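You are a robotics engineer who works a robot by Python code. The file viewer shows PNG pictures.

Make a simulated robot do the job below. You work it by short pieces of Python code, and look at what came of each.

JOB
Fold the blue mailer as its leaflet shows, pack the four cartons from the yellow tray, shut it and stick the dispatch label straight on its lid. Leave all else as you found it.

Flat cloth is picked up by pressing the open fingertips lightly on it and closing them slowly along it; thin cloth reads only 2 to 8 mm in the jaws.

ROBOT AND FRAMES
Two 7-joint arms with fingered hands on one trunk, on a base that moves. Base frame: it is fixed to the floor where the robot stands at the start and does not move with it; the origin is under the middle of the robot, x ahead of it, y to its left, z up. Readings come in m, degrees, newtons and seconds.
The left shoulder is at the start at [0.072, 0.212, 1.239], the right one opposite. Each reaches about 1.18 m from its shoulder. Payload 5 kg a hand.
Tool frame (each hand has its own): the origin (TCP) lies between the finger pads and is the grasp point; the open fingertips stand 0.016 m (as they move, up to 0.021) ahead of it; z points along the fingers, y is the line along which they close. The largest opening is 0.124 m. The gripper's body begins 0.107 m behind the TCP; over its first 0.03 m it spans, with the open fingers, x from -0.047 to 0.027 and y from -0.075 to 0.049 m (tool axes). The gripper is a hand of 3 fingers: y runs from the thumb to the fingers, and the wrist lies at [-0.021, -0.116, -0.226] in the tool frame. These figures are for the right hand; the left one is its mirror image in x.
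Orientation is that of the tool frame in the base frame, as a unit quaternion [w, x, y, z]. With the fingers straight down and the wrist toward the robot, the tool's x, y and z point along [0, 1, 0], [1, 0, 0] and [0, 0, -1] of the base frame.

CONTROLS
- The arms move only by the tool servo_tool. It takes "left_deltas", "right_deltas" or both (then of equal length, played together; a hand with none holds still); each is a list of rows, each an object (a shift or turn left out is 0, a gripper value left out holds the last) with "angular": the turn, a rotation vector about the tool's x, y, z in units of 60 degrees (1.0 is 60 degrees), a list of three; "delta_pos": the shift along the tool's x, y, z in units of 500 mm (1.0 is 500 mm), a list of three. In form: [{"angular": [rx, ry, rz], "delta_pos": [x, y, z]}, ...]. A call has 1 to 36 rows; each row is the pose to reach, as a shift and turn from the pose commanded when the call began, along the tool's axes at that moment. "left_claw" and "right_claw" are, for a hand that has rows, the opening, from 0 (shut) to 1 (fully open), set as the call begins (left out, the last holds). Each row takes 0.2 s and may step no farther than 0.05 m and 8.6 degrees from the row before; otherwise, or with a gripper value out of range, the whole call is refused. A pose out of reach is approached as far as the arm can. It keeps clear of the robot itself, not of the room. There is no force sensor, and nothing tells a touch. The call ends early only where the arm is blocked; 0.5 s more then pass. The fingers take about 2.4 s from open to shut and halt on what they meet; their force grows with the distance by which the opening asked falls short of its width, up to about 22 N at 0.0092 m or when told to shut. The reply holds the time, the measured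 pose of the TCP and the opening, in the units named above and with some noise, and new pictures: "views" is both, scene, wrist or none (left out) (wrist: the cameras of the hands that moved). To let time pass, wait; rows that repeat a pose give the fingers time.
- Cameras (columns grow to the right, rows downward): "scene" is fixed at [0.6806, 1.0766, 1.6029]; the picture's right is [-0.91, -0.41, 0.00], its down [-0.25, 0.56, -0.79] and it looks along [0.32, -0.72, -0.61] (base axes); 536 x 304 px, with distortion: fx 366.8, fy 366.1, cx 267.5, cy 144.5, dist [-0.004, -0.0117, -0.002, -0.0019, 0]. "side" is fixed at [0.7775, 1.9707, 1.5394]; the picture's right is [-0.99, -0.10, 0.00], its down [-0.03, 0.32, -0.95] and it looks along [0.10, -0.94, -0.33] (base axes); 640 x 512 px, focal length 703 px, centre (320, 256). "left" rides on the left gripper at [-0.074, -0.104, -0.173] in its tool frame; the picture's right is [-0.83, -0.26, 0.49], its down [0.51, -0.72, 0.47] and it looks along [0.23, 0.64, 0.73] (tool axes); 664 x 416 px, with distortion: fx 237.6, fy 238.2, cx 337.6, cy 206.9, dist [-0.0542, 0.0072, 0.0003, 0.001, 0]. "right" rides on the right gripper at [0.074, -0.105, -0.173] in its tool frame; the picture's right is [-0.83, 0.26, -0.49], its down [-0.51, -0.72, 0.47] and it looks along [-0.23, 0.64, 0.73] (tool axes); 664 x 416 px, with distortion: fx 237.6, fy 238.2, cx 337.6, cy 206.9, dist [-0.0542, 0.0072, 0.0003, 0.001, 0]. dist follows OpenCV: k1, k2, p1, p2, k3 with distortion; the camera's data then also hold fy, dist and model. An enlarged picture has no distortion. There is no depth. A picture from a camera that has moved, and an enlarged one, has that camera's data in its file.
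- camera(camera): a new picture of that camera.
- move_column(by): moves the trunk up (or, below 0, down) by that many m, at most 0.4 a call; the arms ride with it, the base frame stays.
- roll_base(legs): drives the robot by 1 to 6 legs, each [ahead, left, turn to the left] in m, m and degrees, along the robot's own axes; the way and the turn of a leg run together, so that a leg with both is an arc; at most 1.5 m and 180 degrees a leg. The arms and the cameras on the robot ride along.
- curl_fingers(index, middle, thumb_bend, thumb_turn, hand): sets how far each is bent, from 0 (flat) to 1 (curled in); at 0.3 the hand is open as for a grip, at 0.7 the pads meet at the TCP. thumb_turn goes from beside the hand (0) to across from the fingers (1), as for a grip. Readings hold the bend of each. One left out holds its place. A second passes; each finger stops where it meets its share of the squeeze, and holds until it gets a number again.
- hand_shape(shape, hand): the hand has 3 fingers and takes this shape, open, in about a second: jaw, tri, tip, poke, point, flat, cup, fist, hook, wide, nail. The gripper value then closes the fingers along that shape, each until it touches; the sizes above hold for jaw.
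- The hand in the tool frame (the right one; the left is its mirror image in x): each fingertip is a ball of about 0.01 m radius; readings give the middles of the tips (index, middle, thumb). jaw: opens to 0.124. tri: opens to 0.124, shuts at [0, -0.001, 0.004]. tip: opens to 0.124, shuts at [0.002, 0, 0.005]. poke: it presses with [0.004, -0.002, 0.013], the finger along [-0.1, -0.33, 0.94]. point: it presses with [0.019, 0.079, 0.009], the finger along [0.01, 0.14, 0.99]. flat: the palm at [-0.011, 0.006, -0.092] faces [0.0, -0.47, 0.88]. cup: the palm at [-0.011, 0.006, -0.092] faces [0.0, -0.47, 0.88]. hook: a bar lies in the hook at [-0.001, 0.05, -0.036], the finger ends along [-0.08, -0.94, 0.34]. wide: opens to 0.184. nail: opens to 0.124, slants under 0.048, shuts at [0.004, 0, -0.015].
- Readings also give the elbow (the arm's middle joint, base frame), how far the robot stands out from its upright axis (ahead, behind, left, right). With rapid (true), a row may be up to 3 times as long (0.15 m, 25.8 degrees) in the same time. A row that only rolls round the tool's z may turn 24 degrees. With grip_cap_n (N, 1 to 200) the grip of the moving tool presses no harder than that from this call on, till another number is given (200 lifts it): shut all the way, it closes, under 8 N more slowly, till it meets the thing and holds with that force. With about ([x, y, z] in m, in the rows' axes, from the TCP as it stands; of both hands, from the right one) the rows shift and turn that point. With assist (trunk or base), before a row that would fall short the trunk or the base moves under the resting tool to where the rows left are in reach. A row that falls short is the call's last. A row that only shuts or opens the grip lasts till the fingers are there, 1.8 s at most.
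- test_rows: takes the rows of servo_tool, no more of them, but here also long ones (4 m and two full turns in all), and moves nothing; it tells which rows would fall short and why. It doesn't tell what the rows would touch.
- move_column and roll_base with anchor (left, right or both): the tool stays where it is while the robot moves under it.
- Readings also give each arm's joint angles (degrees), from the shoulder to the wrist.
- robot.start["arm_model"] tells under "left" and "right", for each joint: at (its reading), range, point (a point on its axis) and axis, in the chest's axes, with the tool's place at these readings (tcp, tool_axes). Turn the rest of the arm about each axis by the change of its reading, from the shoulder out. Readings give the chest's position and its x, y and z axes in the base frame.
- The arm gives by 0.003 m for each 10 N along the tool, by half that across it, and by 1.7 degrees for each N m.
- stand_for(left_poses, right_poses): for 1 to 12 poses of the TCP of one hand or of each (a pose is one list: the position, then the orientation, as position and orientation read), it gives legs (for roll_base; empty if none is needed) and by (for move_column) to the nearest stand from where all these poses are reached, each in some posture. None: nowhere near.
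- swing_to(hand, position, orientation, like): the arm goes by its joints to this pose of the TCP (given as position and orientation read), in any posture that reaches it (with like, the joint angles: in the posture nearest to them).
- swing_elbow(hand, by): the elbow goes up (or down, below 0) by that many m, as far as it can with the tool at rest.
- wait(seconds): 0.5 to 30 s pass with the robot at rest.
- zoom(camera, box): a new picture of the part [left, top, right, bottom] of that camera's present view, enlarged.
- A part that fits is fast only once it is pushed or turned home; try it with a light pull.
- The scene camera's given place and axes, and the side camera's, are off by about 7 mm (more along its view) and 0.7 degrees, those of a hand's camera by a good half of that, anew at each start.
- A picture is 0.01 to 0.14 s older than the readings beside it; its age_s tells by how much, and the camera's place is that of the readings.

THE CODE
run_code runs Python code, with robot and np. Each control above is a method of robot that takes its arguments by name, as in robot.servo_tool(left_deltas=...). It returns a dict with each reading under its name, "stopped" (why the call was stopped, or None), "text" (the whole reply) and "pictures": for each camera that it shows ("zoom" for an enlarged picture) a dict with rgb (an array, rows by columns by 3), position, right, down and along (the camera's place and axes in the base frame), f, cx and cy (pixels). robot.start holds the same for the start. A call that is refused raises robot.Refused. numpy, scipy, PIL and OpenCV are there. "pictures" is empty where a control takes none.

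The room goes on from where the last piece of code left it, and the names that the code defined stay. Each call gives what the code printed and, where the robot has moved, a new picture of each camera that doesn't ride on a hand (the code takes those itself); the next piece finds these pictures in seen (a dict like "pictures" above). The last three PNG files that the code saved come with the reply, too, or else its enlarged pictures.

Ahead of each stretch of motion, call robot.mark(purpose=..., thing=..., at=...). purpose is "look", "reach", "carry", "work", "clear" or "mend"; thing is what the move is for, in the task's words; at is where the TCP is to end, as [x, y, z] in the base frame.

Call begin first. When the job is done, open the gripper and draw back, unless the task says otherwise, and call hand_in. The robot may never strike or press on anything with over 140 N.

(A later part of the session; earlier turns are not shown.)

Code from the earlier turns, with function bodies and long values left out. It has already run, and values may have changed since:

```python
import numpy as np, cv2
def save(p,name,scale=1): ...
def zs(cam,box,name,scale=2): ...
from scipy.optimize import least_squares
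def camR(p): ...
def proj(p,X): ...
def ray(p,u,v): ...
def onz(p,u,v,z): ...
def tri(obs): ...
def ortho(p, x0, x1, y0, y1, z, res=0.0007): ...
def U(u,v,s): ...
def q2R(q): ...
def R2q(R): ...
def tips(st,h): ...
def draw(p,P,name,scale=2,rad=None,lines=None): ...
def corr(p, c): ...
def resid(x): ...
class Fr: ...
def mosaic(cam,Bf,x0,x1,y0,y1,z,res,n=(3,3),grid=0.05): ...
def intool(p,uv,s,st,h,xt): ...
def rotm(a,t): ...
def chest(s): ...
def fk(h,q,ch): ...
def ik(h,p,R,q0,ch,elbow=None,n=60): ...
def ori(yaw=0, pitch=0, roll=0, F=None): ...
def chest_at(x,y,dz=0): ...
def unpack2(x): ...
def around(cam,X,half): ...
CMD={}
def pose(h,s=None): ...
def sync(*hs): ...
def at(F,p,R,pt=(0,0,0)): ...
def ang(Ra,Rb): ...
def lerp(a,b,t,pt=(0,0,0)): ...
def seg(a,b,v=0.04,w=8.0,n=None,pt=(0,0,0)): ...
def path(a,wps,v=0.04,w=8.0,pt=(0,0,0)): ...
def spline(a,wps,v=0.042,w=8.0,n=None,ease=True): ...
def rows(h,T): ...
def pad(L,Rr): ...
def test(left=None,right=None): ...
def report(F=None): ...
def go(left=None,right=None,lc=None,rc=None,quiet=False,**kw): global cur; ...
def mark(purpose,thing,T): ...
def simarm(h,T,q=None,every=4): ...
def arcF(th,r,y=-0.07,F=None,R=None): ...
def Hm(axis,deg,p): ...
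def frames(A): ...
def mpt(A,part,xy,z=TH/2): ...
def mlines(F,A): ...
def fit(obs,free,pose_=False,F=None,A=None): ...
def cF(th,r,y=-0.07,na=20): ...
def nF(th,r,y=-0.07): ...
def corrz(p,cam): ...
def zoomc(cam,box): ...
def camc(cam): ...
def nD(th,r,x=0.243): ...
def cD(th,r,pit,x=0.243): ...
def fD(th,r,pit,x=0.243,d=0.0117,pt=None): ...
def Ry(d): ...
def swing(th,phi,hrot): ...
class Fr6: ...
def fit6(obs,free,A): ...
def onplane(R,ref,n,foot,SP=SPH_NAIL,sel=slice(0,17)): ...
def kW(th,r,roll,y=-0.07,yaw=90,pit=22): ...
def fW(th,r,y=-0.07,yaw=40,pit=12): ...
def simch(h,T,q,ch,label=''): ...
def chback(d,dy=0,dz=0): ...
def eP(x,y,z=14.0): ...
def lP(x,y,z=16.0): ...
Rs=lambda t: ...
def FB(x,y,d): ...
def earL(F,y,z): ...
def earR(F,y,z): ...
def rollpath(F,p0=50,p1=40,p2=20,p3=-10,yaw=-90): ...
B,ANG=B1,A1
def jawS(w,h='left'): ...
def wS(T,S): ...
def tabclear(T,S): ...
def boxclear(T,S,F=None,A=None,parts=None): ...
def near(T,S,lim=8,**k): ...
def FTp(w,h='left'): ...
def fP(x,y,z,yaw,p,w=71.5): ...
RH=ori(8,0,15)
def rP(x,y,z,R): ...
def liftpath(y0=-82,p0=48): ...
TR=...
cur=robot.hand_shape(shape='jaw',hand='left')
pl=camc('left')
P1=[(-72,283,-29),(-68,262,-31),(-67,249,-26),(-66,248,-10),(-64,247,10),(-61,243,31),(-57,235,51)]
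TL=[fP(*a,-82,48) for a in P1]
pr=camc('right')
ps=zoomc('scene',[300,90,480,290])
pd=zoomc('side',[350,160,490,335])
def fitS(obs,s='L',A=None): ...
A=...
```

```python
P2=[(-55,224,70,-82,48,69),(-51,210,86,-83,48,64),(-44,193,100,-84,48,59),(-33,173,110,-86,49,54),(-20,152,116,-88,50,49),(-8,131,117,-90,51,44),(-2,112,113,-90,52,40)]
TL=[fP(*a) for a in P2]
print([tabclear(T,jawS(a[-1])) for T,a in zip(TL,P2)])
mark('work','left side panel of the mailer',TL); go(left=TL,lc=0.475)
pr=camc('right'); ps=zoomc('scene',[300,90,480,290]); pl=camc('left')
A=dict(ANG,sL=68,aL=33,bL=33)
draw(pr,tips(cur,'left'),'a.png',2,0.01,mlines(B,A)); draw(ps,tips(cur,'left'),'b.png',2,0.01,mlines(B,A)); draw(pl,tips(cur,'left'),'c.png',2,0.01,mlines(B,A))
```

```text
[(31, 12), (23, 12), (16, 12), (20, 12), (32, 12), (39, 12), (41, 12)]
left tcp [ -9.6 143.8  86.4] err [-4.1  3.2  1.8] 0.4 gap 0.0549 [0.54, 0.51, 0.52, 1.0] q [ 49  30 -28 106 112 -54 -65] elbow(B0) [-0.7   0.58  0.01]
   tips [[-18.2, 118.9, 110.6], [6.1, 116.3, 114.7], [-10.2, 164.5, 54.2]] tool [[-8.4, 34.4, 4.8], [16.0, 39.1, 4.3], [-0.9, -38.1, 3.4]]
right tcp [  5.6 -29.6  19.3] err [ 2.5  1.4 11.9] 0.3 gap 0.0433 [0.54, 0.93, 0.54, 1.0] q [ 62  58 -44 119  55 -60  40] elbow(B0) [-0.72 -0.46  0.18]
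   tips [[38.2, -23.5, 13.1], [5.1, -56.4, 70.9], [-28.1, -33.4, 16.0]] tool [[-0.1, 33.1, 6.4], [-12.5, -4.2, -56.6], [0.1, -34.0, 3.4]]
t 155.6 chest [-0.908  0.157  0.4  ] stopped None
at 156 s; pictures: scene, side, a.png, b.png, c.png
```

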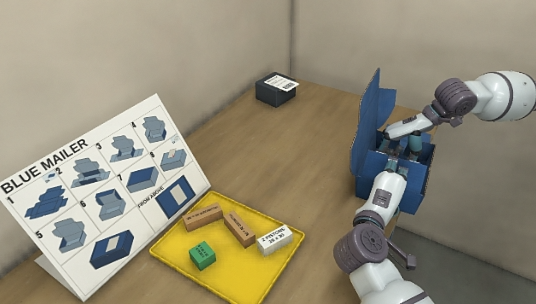

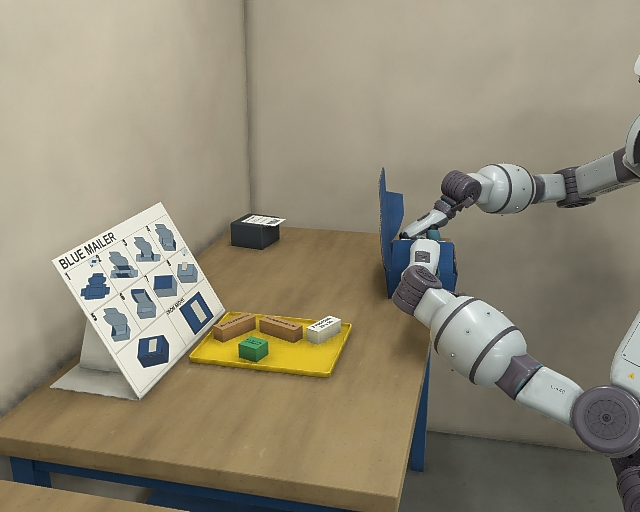

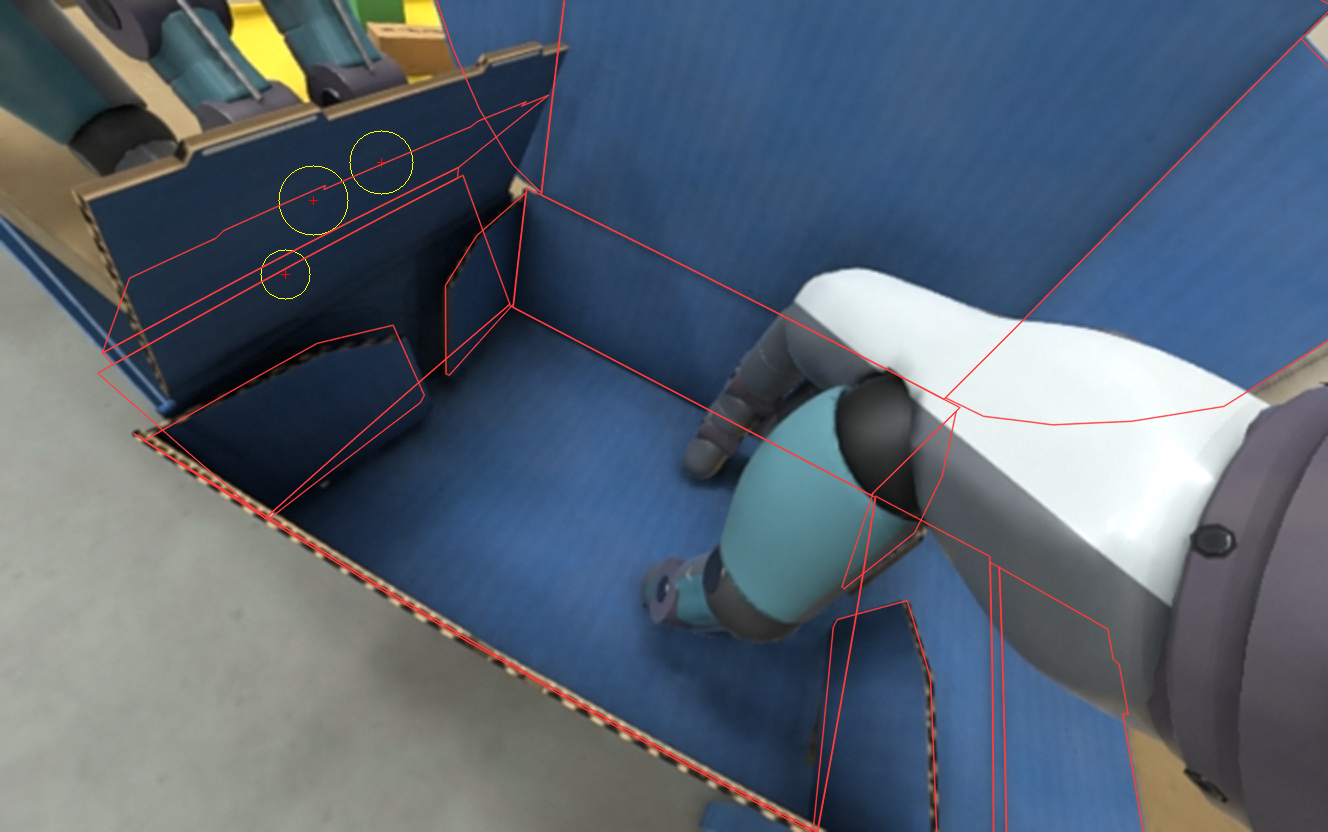

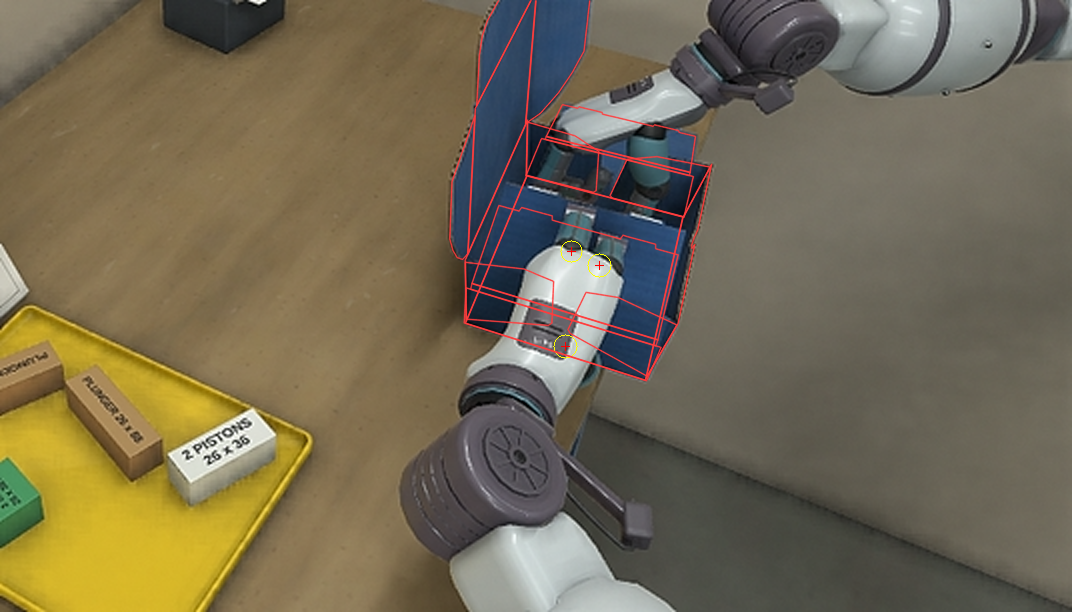

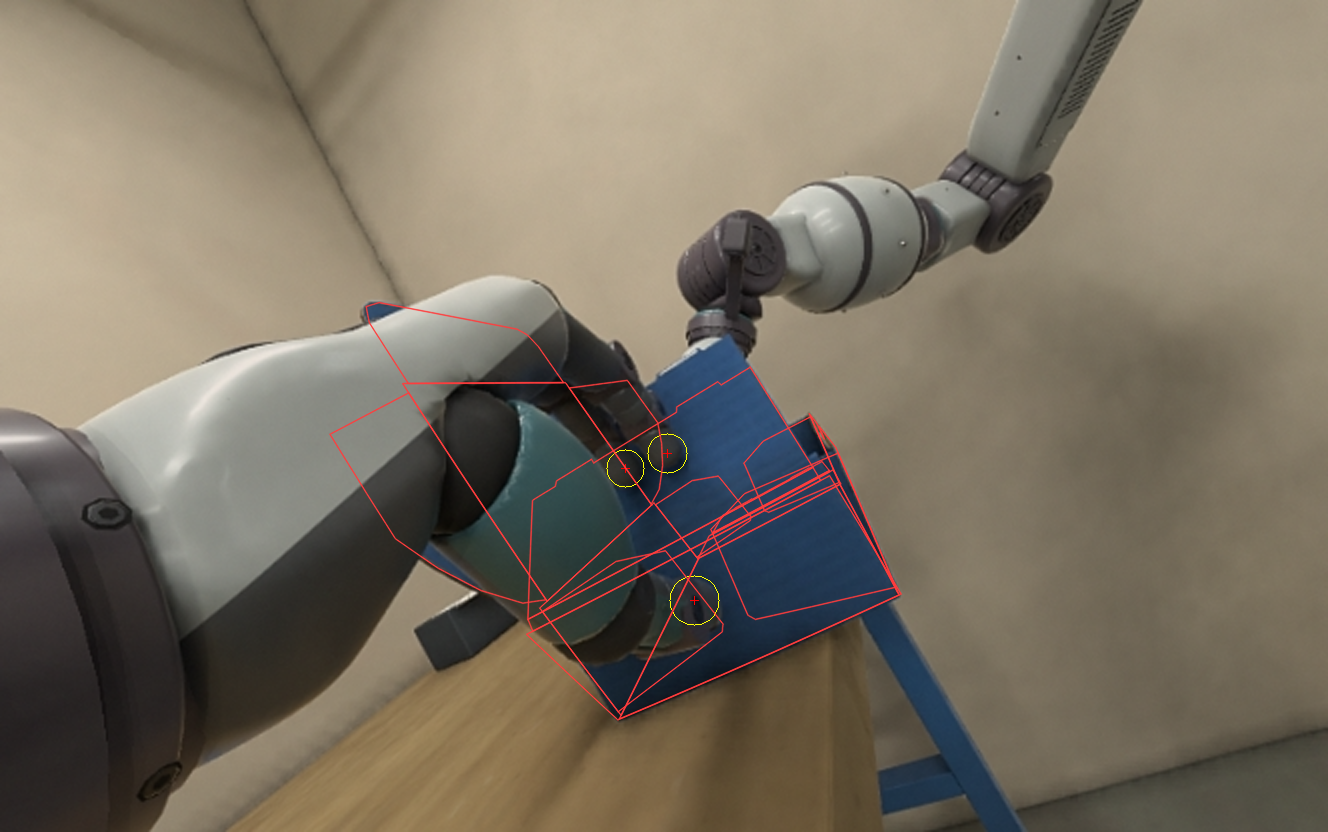

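```python
A=fitS([(pr,(566,49),2,'bL',(73.5,272)),(pr,(76,195),2,'bL',(-73.5,272)),(pr,(162,410),2,'sL',(-80.5,195)),(ps,(505,184),2,'bL',(73.5,272)),(ps,(689,219),2,'bL',(-73.5,272)),(pl,(728,334),2,'bL',(-73.5,272))],A=A)
print(boxclear(pose('left'),jawS(38),A=A,parts=['bL','sL']))
pa=around('right',B.w([-0.06,0.115,0.07]),0.05)
draw(pa,None,'a.png',2,lines=mlines(B,A))
```

```text
wall, rel [93.4 17.3] res [ 1.9 -2.3  1.9  0.2  1.6  0.8 -0.5 -2.6 -2.9  8.4  1.5  0.1]
top [  0.  116.6  75.1] edge [  0.   90.2 147.3]
{'sL': (np.float64(27.0), 0), 'bL': (np.float64(1.3), 6)}
at 156 s; pictures: a.png
```

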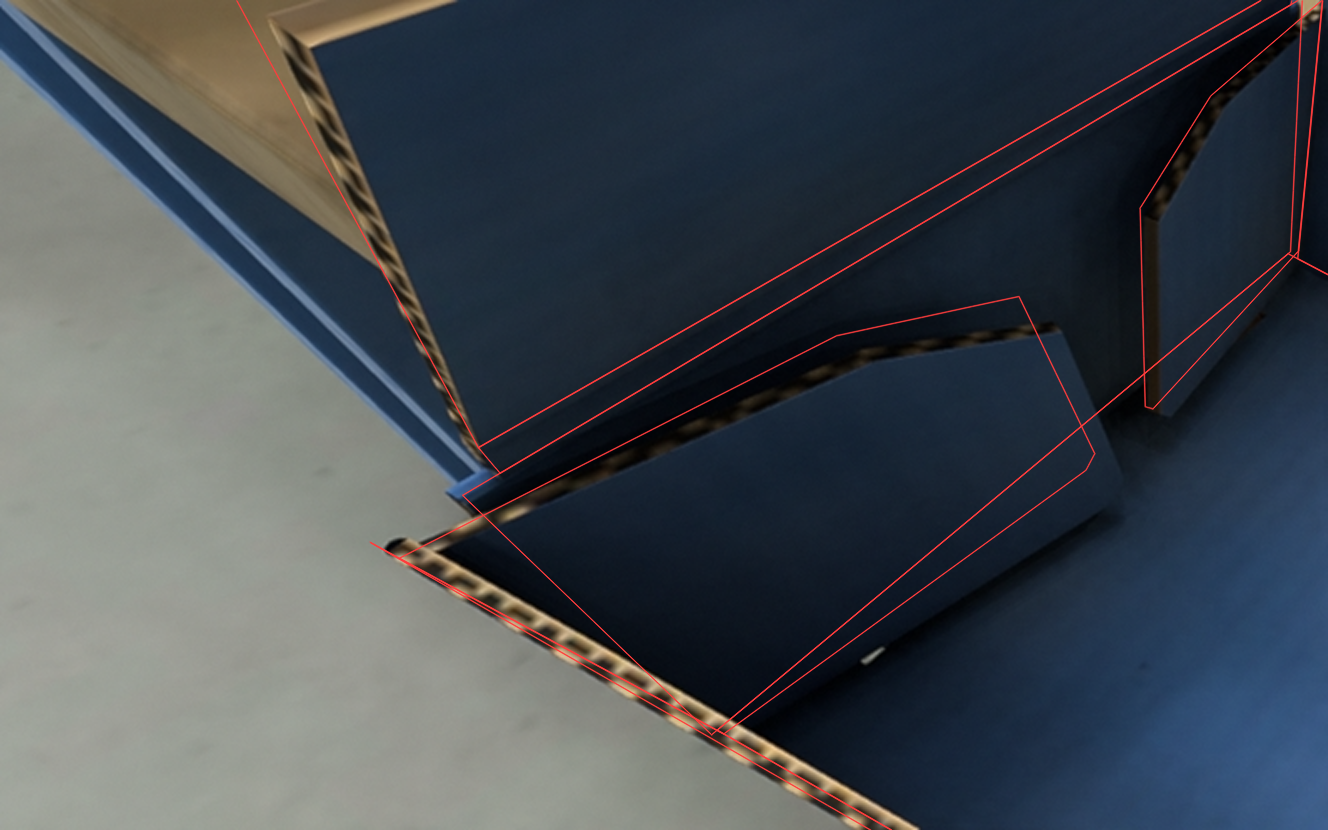

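```python
OFFL=np.array([3,-2.5,-1.8])
P3=[(0,106,116,52),(0,96,115,51),(0,87,111,48),(0,80,105,43),(0,73,97,37),(0,68,88,30),(0,64,78,22),(0,61,68,14)]
TL=[fP(*(np.array(a[:3])+OFFL),-90,a[3],38) for a in P3]
print([(B.l(wS(T,jawS(38))[12])*1000-OFFL).round().tolist() for T in TL])
mark('work','left inner panel of the mailer',TL); go(left=TL)
pr=camc('right'); ps=zoomc('scene',[300,90,480,290]); pl=camc('left')
A=dict(ANG,sL=90,aL=56,bL=56)
draw(pr,tips(cur,'left'),'a.png',2,0.01,mlines(B,A)); draw(ps,tips(cur,'left'),'b.png',2,0.01,mlines(B,A)); draw(pl,tips(cur,'left'),'c.png',2,0.01,mlines(B,A))
```

```text
[[-4.0, 154.0, 57.0], [-4.0, 145.0, 57.0], [-4.0, 139.0, 56.0], [-3.0, 137.0, 55.0], [-4.0, 135.0, 53.0], [-3.0, 135.0, 52.0], [-4.0, 135.0, 51.0], [-4.0, 135.0, 52.0]]
left tcp [-1.2 97.4 65.9] err [-0.7  0.8  4. ] 0.7 gap 0.0604 [0.51, 0.5, 0.51, 1.0] q [ 73  30 -50 108  79 -65 -28] elbow(B0) [-0.56  0.58  0.11]
   tips [[-10.5, 58.8, 70.7], [14.2, 55.6, 70.9], [-1.7, 135.1, 51.4]] tool [[-9.3, 38.6, 5.0], [15.4, 41.7, 5.8], [-0.6, -40.1, 4.5]]
right tcp [  4.8 -31.   20.3] err [ 1.6  0.1 12.9] 0.6 gap 0.0471 [0.54, 0.93, 0.54, 1.0] q [ 62  58 -44 118  55 -61  40] elbow(B0) [-0.72 -0.45  0.18]
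   tips [[37.3, -24.1, 14.9], [4.8, -57.7, 71.9], [-27.6, -34.4, 16.7]] tool [[0.8, 33.2, 5.5], [-12.5, -4.2, -56.6], [0.2, -32.5, 4.1]]
t 158.0 chest [-0.908  0.155  0.401] stopped None
at 158 s; pictures: scene, side, a.png, b.png, c.png
```

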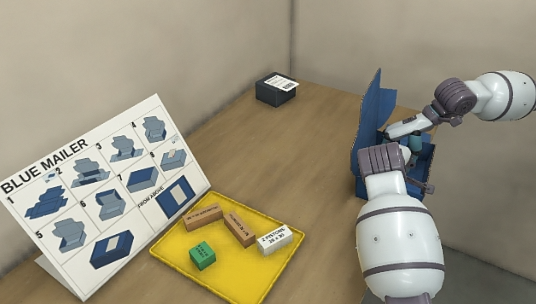

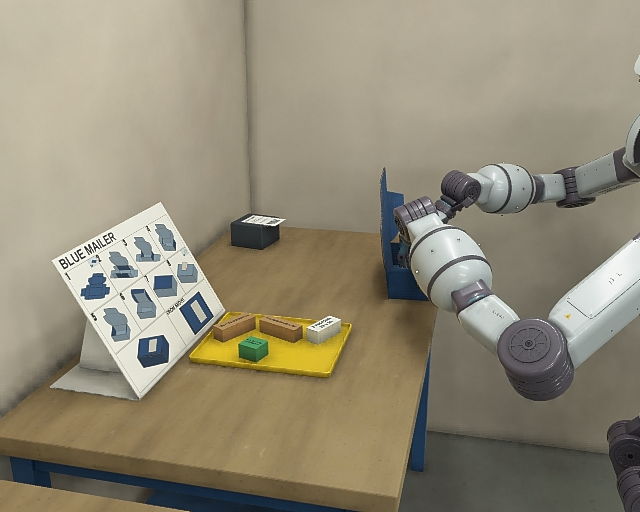

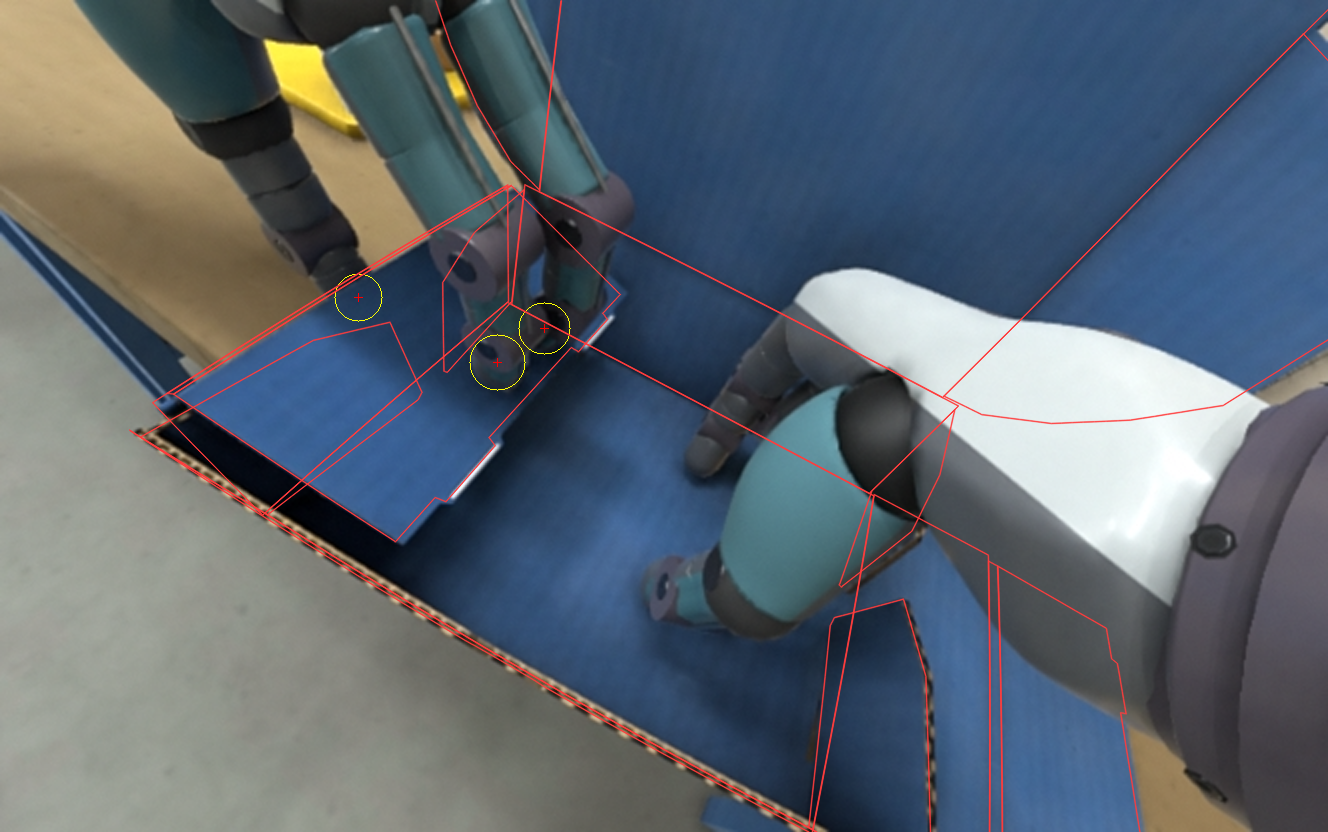

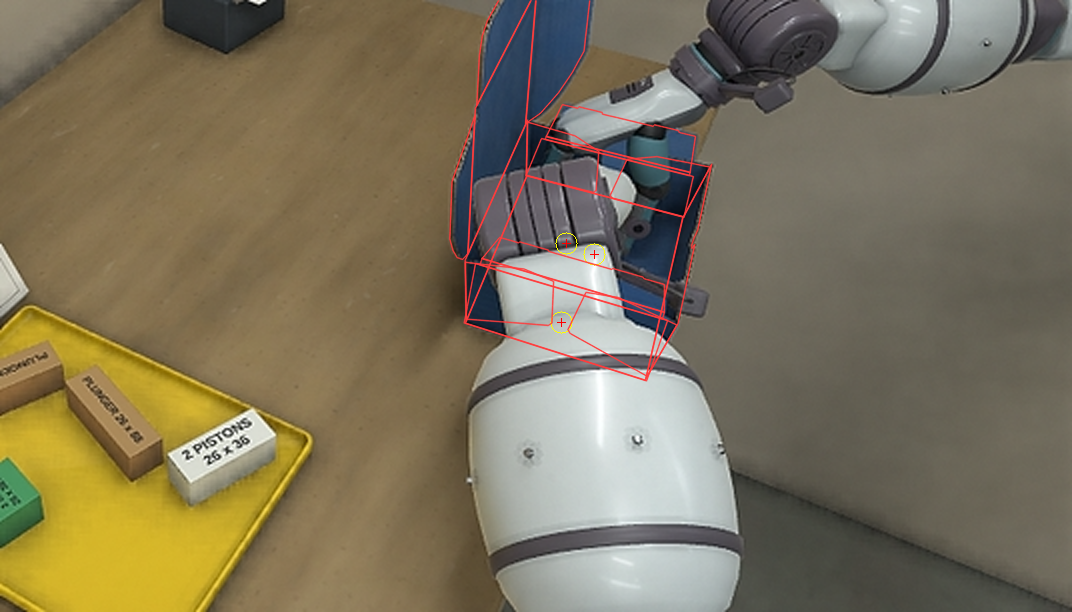

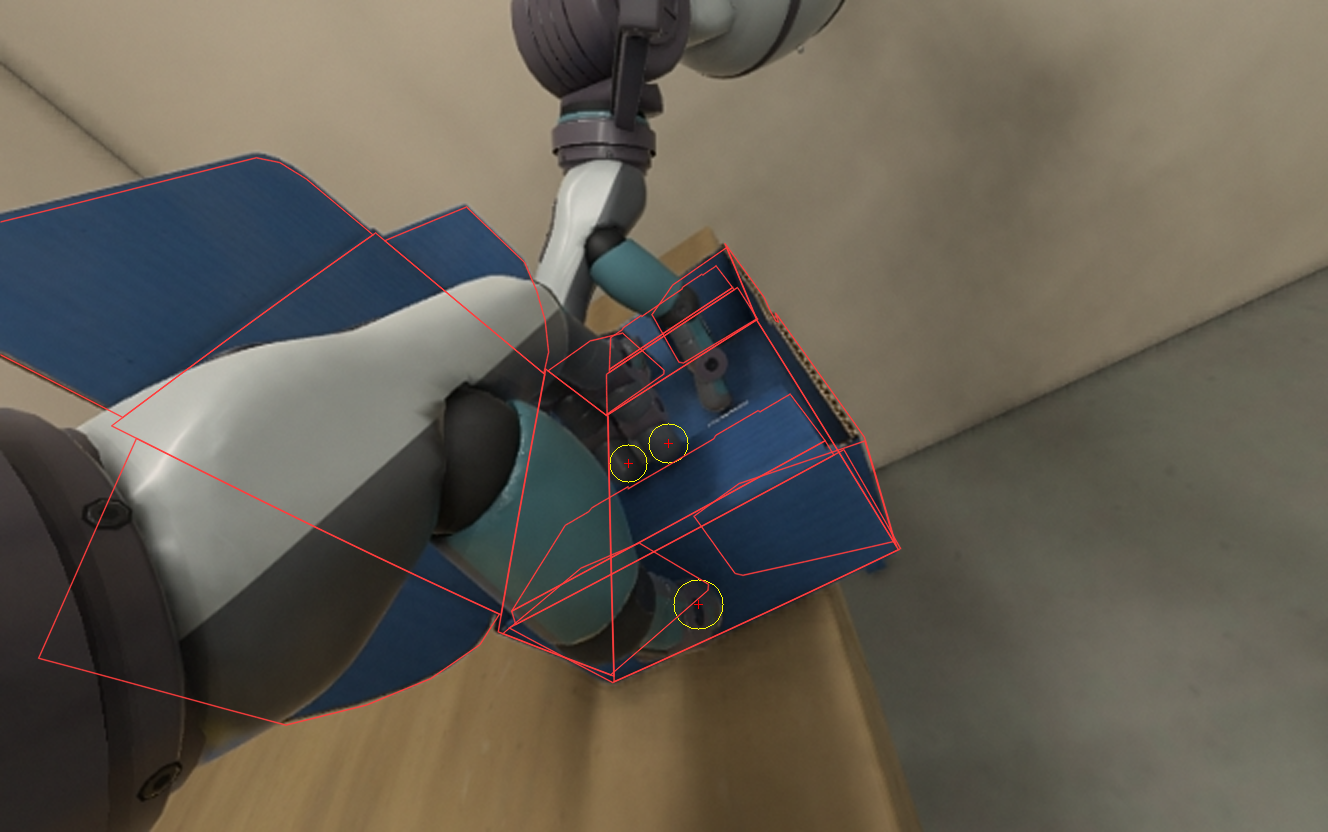

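```python
OFFL=np.array([0,-0.5,-2.5])
P4=[(0,66,59,9,35),(0,75,47,3,30),(0,84,37,-2,25),(0,93,30,-5,20),(0,101,26,-7,16),(0,103.5,25,-7,14.7),(0,103.5,25,-7,14.7)]
TL=[fP(*(np.array(a[:3])+OFFL),-90,a[3],a[4]) for a in P4]
print([(B.l(wS(T,jawS(a[4]))[12])*1000-OFFL).round().tolist() for T,a in zip(TL,P4)])
mark('work','left inner panel of the mailer',TL); go(left=TL,lc=0.0)
pr=camc('right'); pl=camc('left'); pa=around('right',B.w([0,0.115,0.02]),0.065)
A=dict(ANG,sL=90,aL=90,bL=90,eFL=90,eKL=90)
draw(pr,tips(cur,'left'),'a.png',2,0.01,mlines(B,A)); draw(pa,None,'b.png',2); draw(pl,tips(cur,'left'),'c.png',2,0.01,mlines(B,A))
```

```text
[[-4.0, 135.0, 50.0], [-4.0, 135.0, 46.0], [-4.0, 134.0, 41.0], [-4.0, 133.0, 35.0], [-4.0, 133.0, 32.0], [-4.0, 132.0, 31.0], [-4.0, 132.0, 31.0]]
left tcp [ -3.5 118.   30.8] err [0.  1.  1.5] 0.4 gap 0.0471 [0.51, 0.5, 0.62, 1.0] q [ 81  27 -59 105  71 -80 -19] elbow(B0) [-0.52  0.55  0.14]
   tips [[-12.7, 80.2, 21.3], [12.8, 77.4, 22.1], [-3.5, 143.2, 29.6]] tool [[-9.3, 38.6, 5.0], [16.2, 41.3, 4.0], [0.0, -24.9, 4.1]]
right tcp [  5.3 -30.8  20.2] err [ 2.1  0.2 12.8] 0.4 gap 0.0478 [0.54, 0.93, 0.55, 1.0] q [ 62  58 -44 119  55 -60  40] elbow(B0) [-0.72 -0.45  0.18]
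   tips [[37.8, -24.1, 15.0], [5.0, -57.6, 71.8], [-28.9, -34.1, 16.8]] tool [[0.8, 33.2, 5.5], [-12.5, -4.2, -56.6], [0.6, -34.3, 3.8]]
t 159.9 chest [-0.908  0.156  0.401] stopped None
at 160 s; pictures: scene, side, a.png, b.png, c.png
```

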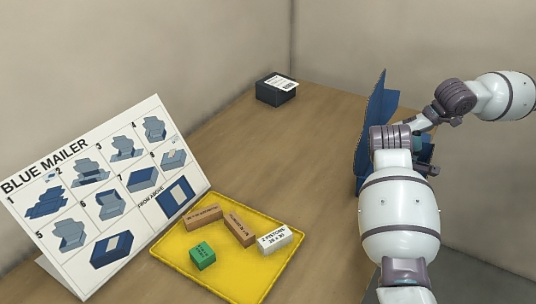

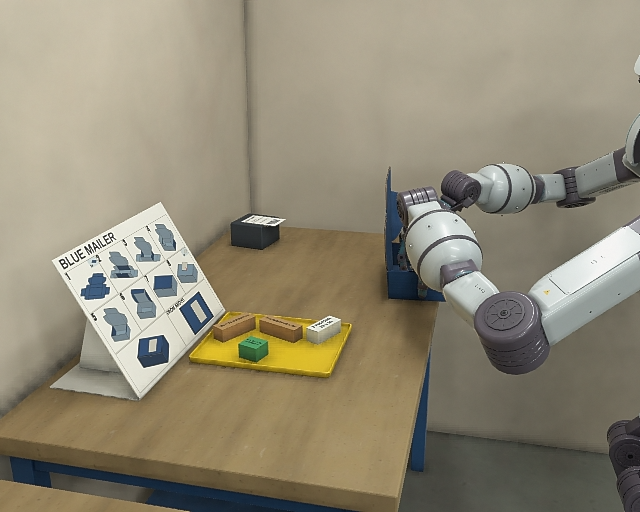

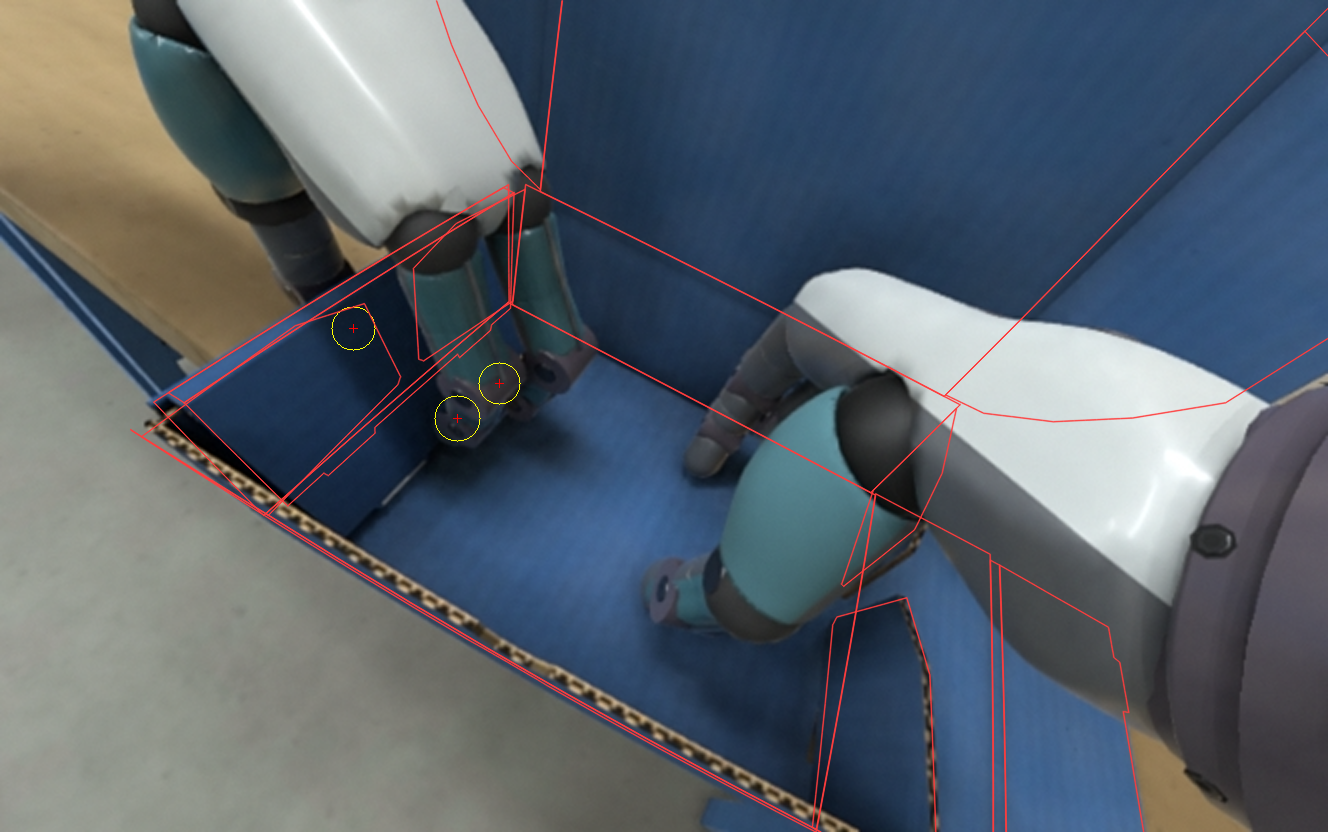

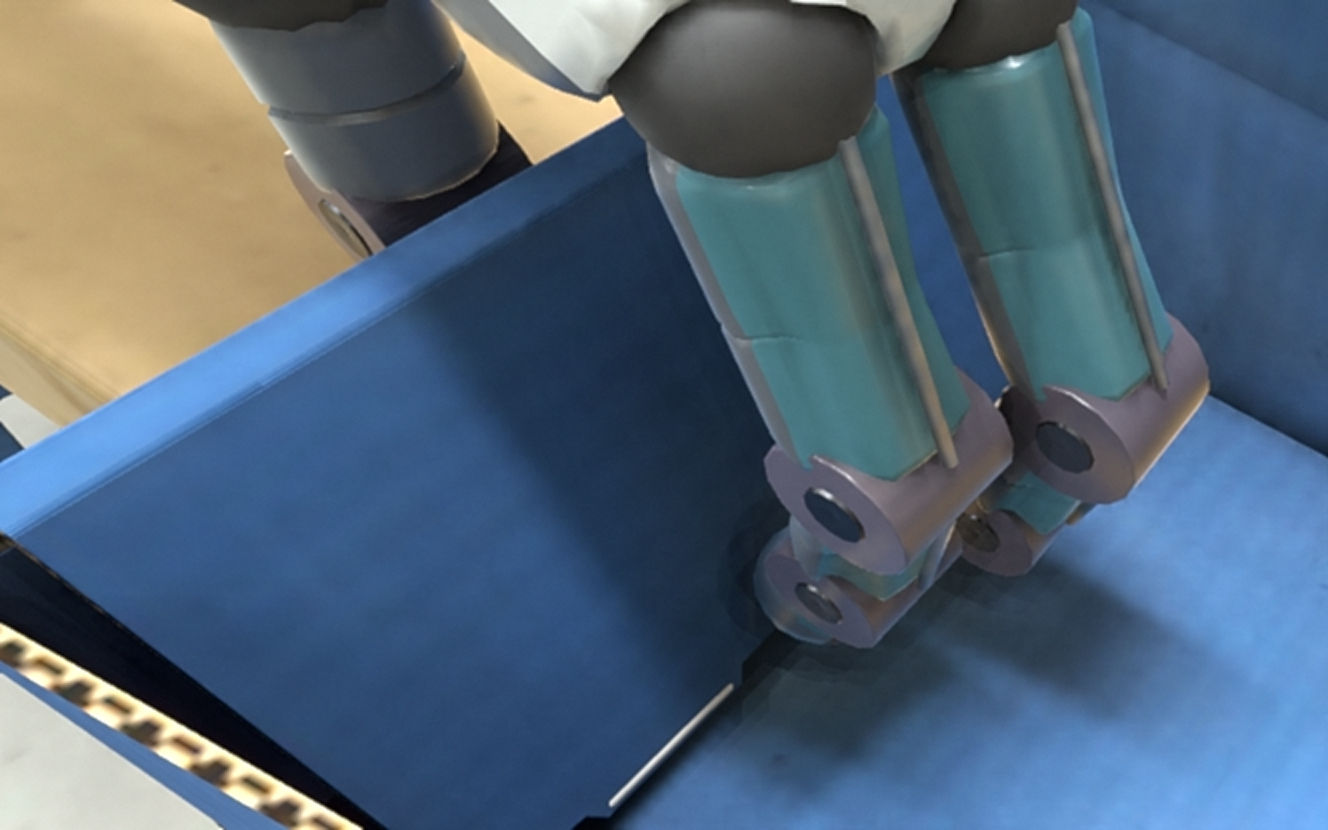

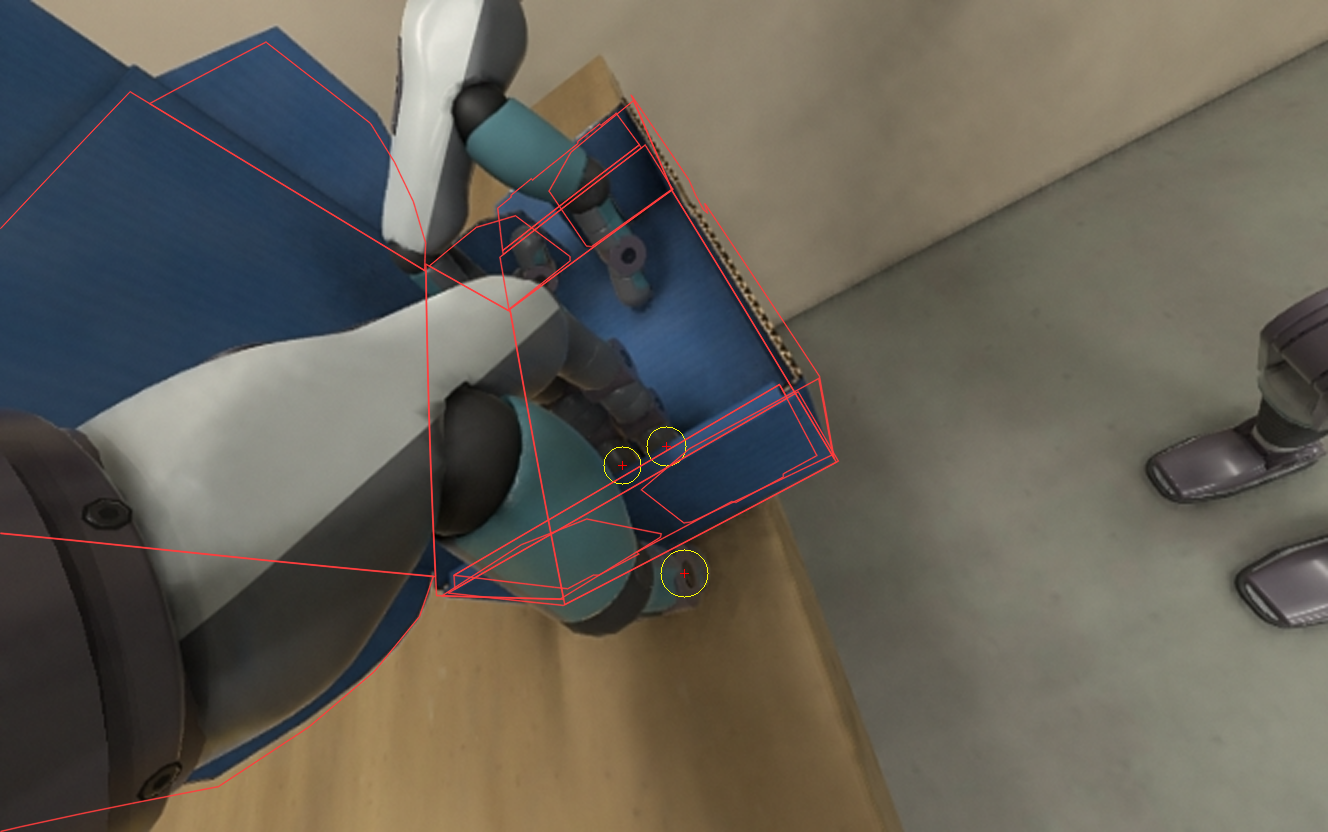

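```python
TL=[fP(*(np.array([0,103,z])+OFFL),-90,-7,14.7) for z in (26,27,27,27,27,27,27)]
go(left=TL)
pa=around('right',B.w([0,0.115,0.02]),0.065)
draw(pa,None,'b.png',2)
```

```text
left tcp [ -2.4 120.4  29.9] err [ 1.1  3.9 -1.4] 0.2 gap 0.0265 [0.57, 0.57, 0.69, 1.0] q [ 81  27 -59 105  71 -80 -19] elbow(B0) [-0.52  0.55  0.15]
   tips [[-10.0, 91.4, 22.1], [13.7, 89.4, 23.5], [-3.7, 128.6, 29.5]] tool [[-7.6, 29.7, 4.3], [16.1, 31.5, 2.7], [-1.3, -8.1, 1.4]]
right tcp [  4.9 -30.5  20.3] err [ 1.7  0.6 12.9] 0.5 gap 0.0467 [0.54, 0.93, 0.55, 1.0] q [ 62  58 -44 119  55 -61  40] elbow(B0) [-0.72 -0.45  0.18]
   tips [[37.4, -23.6, 14.9], [4.8, -57.2, 71.9], [-29.2, -34.7, 16.6]] tool [[0.8, 33.2, 5.5], [-12.5, -4.2, -56.6], [-0.4, -34.3, 4.0]]
t 163.0 chest [-0.909  0.155  0.4  ] stopped None
at 163 s; pictures: scene, side, b.png
```

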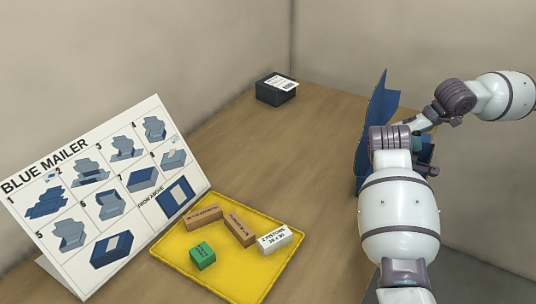

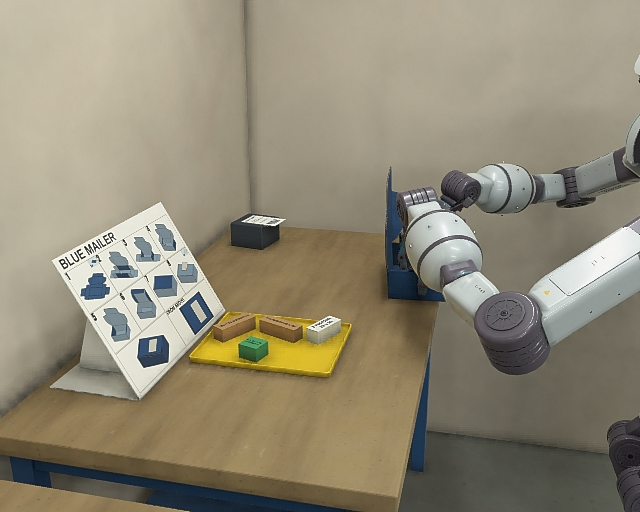

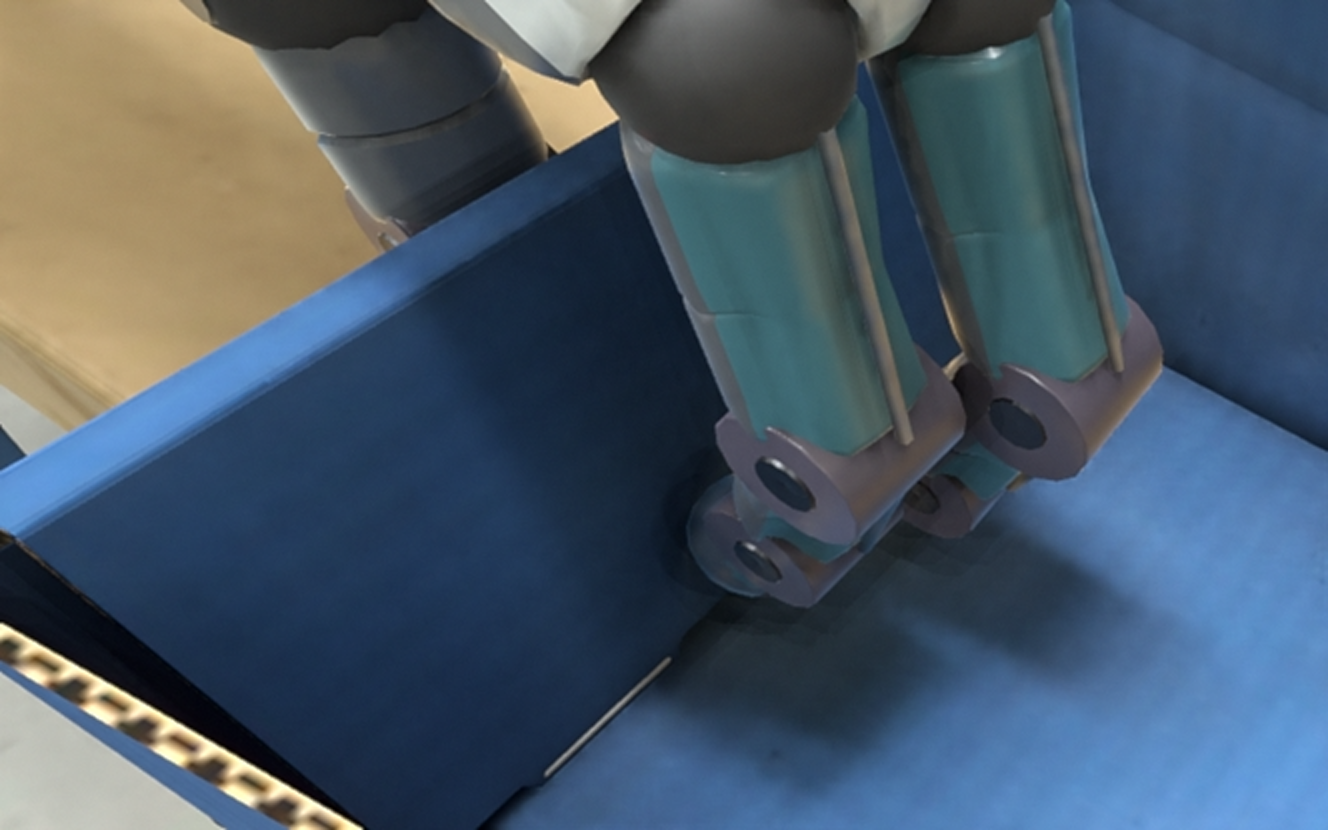

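```python
pa=around('right',B.w([-0.04,0.105,0.01]),0.04); pb=around('left',B.w([-0.06,0.118,0.06]),0.04); pd=around('side',B.w([-0.0,0.118,0.04]),0.07); pr=camc('right'); pl=camc('left')
A=dict(ANG,sL=92,aL=83,bL=83,eFL=92,eKL=92,F=87,K=87)
draw(pa,None,'a.png',2,lines=mlines(B,A)); draw(pb,None,'b.png',2,lines=mlines(B,A)); draw(pd,None,'c.png',2,lines=mlines(B,A))
r=robot.camera(camera='left'); print(r['text'])
```

```text
taken
at 163 s; pictures: a.png, b.png, c.png
```

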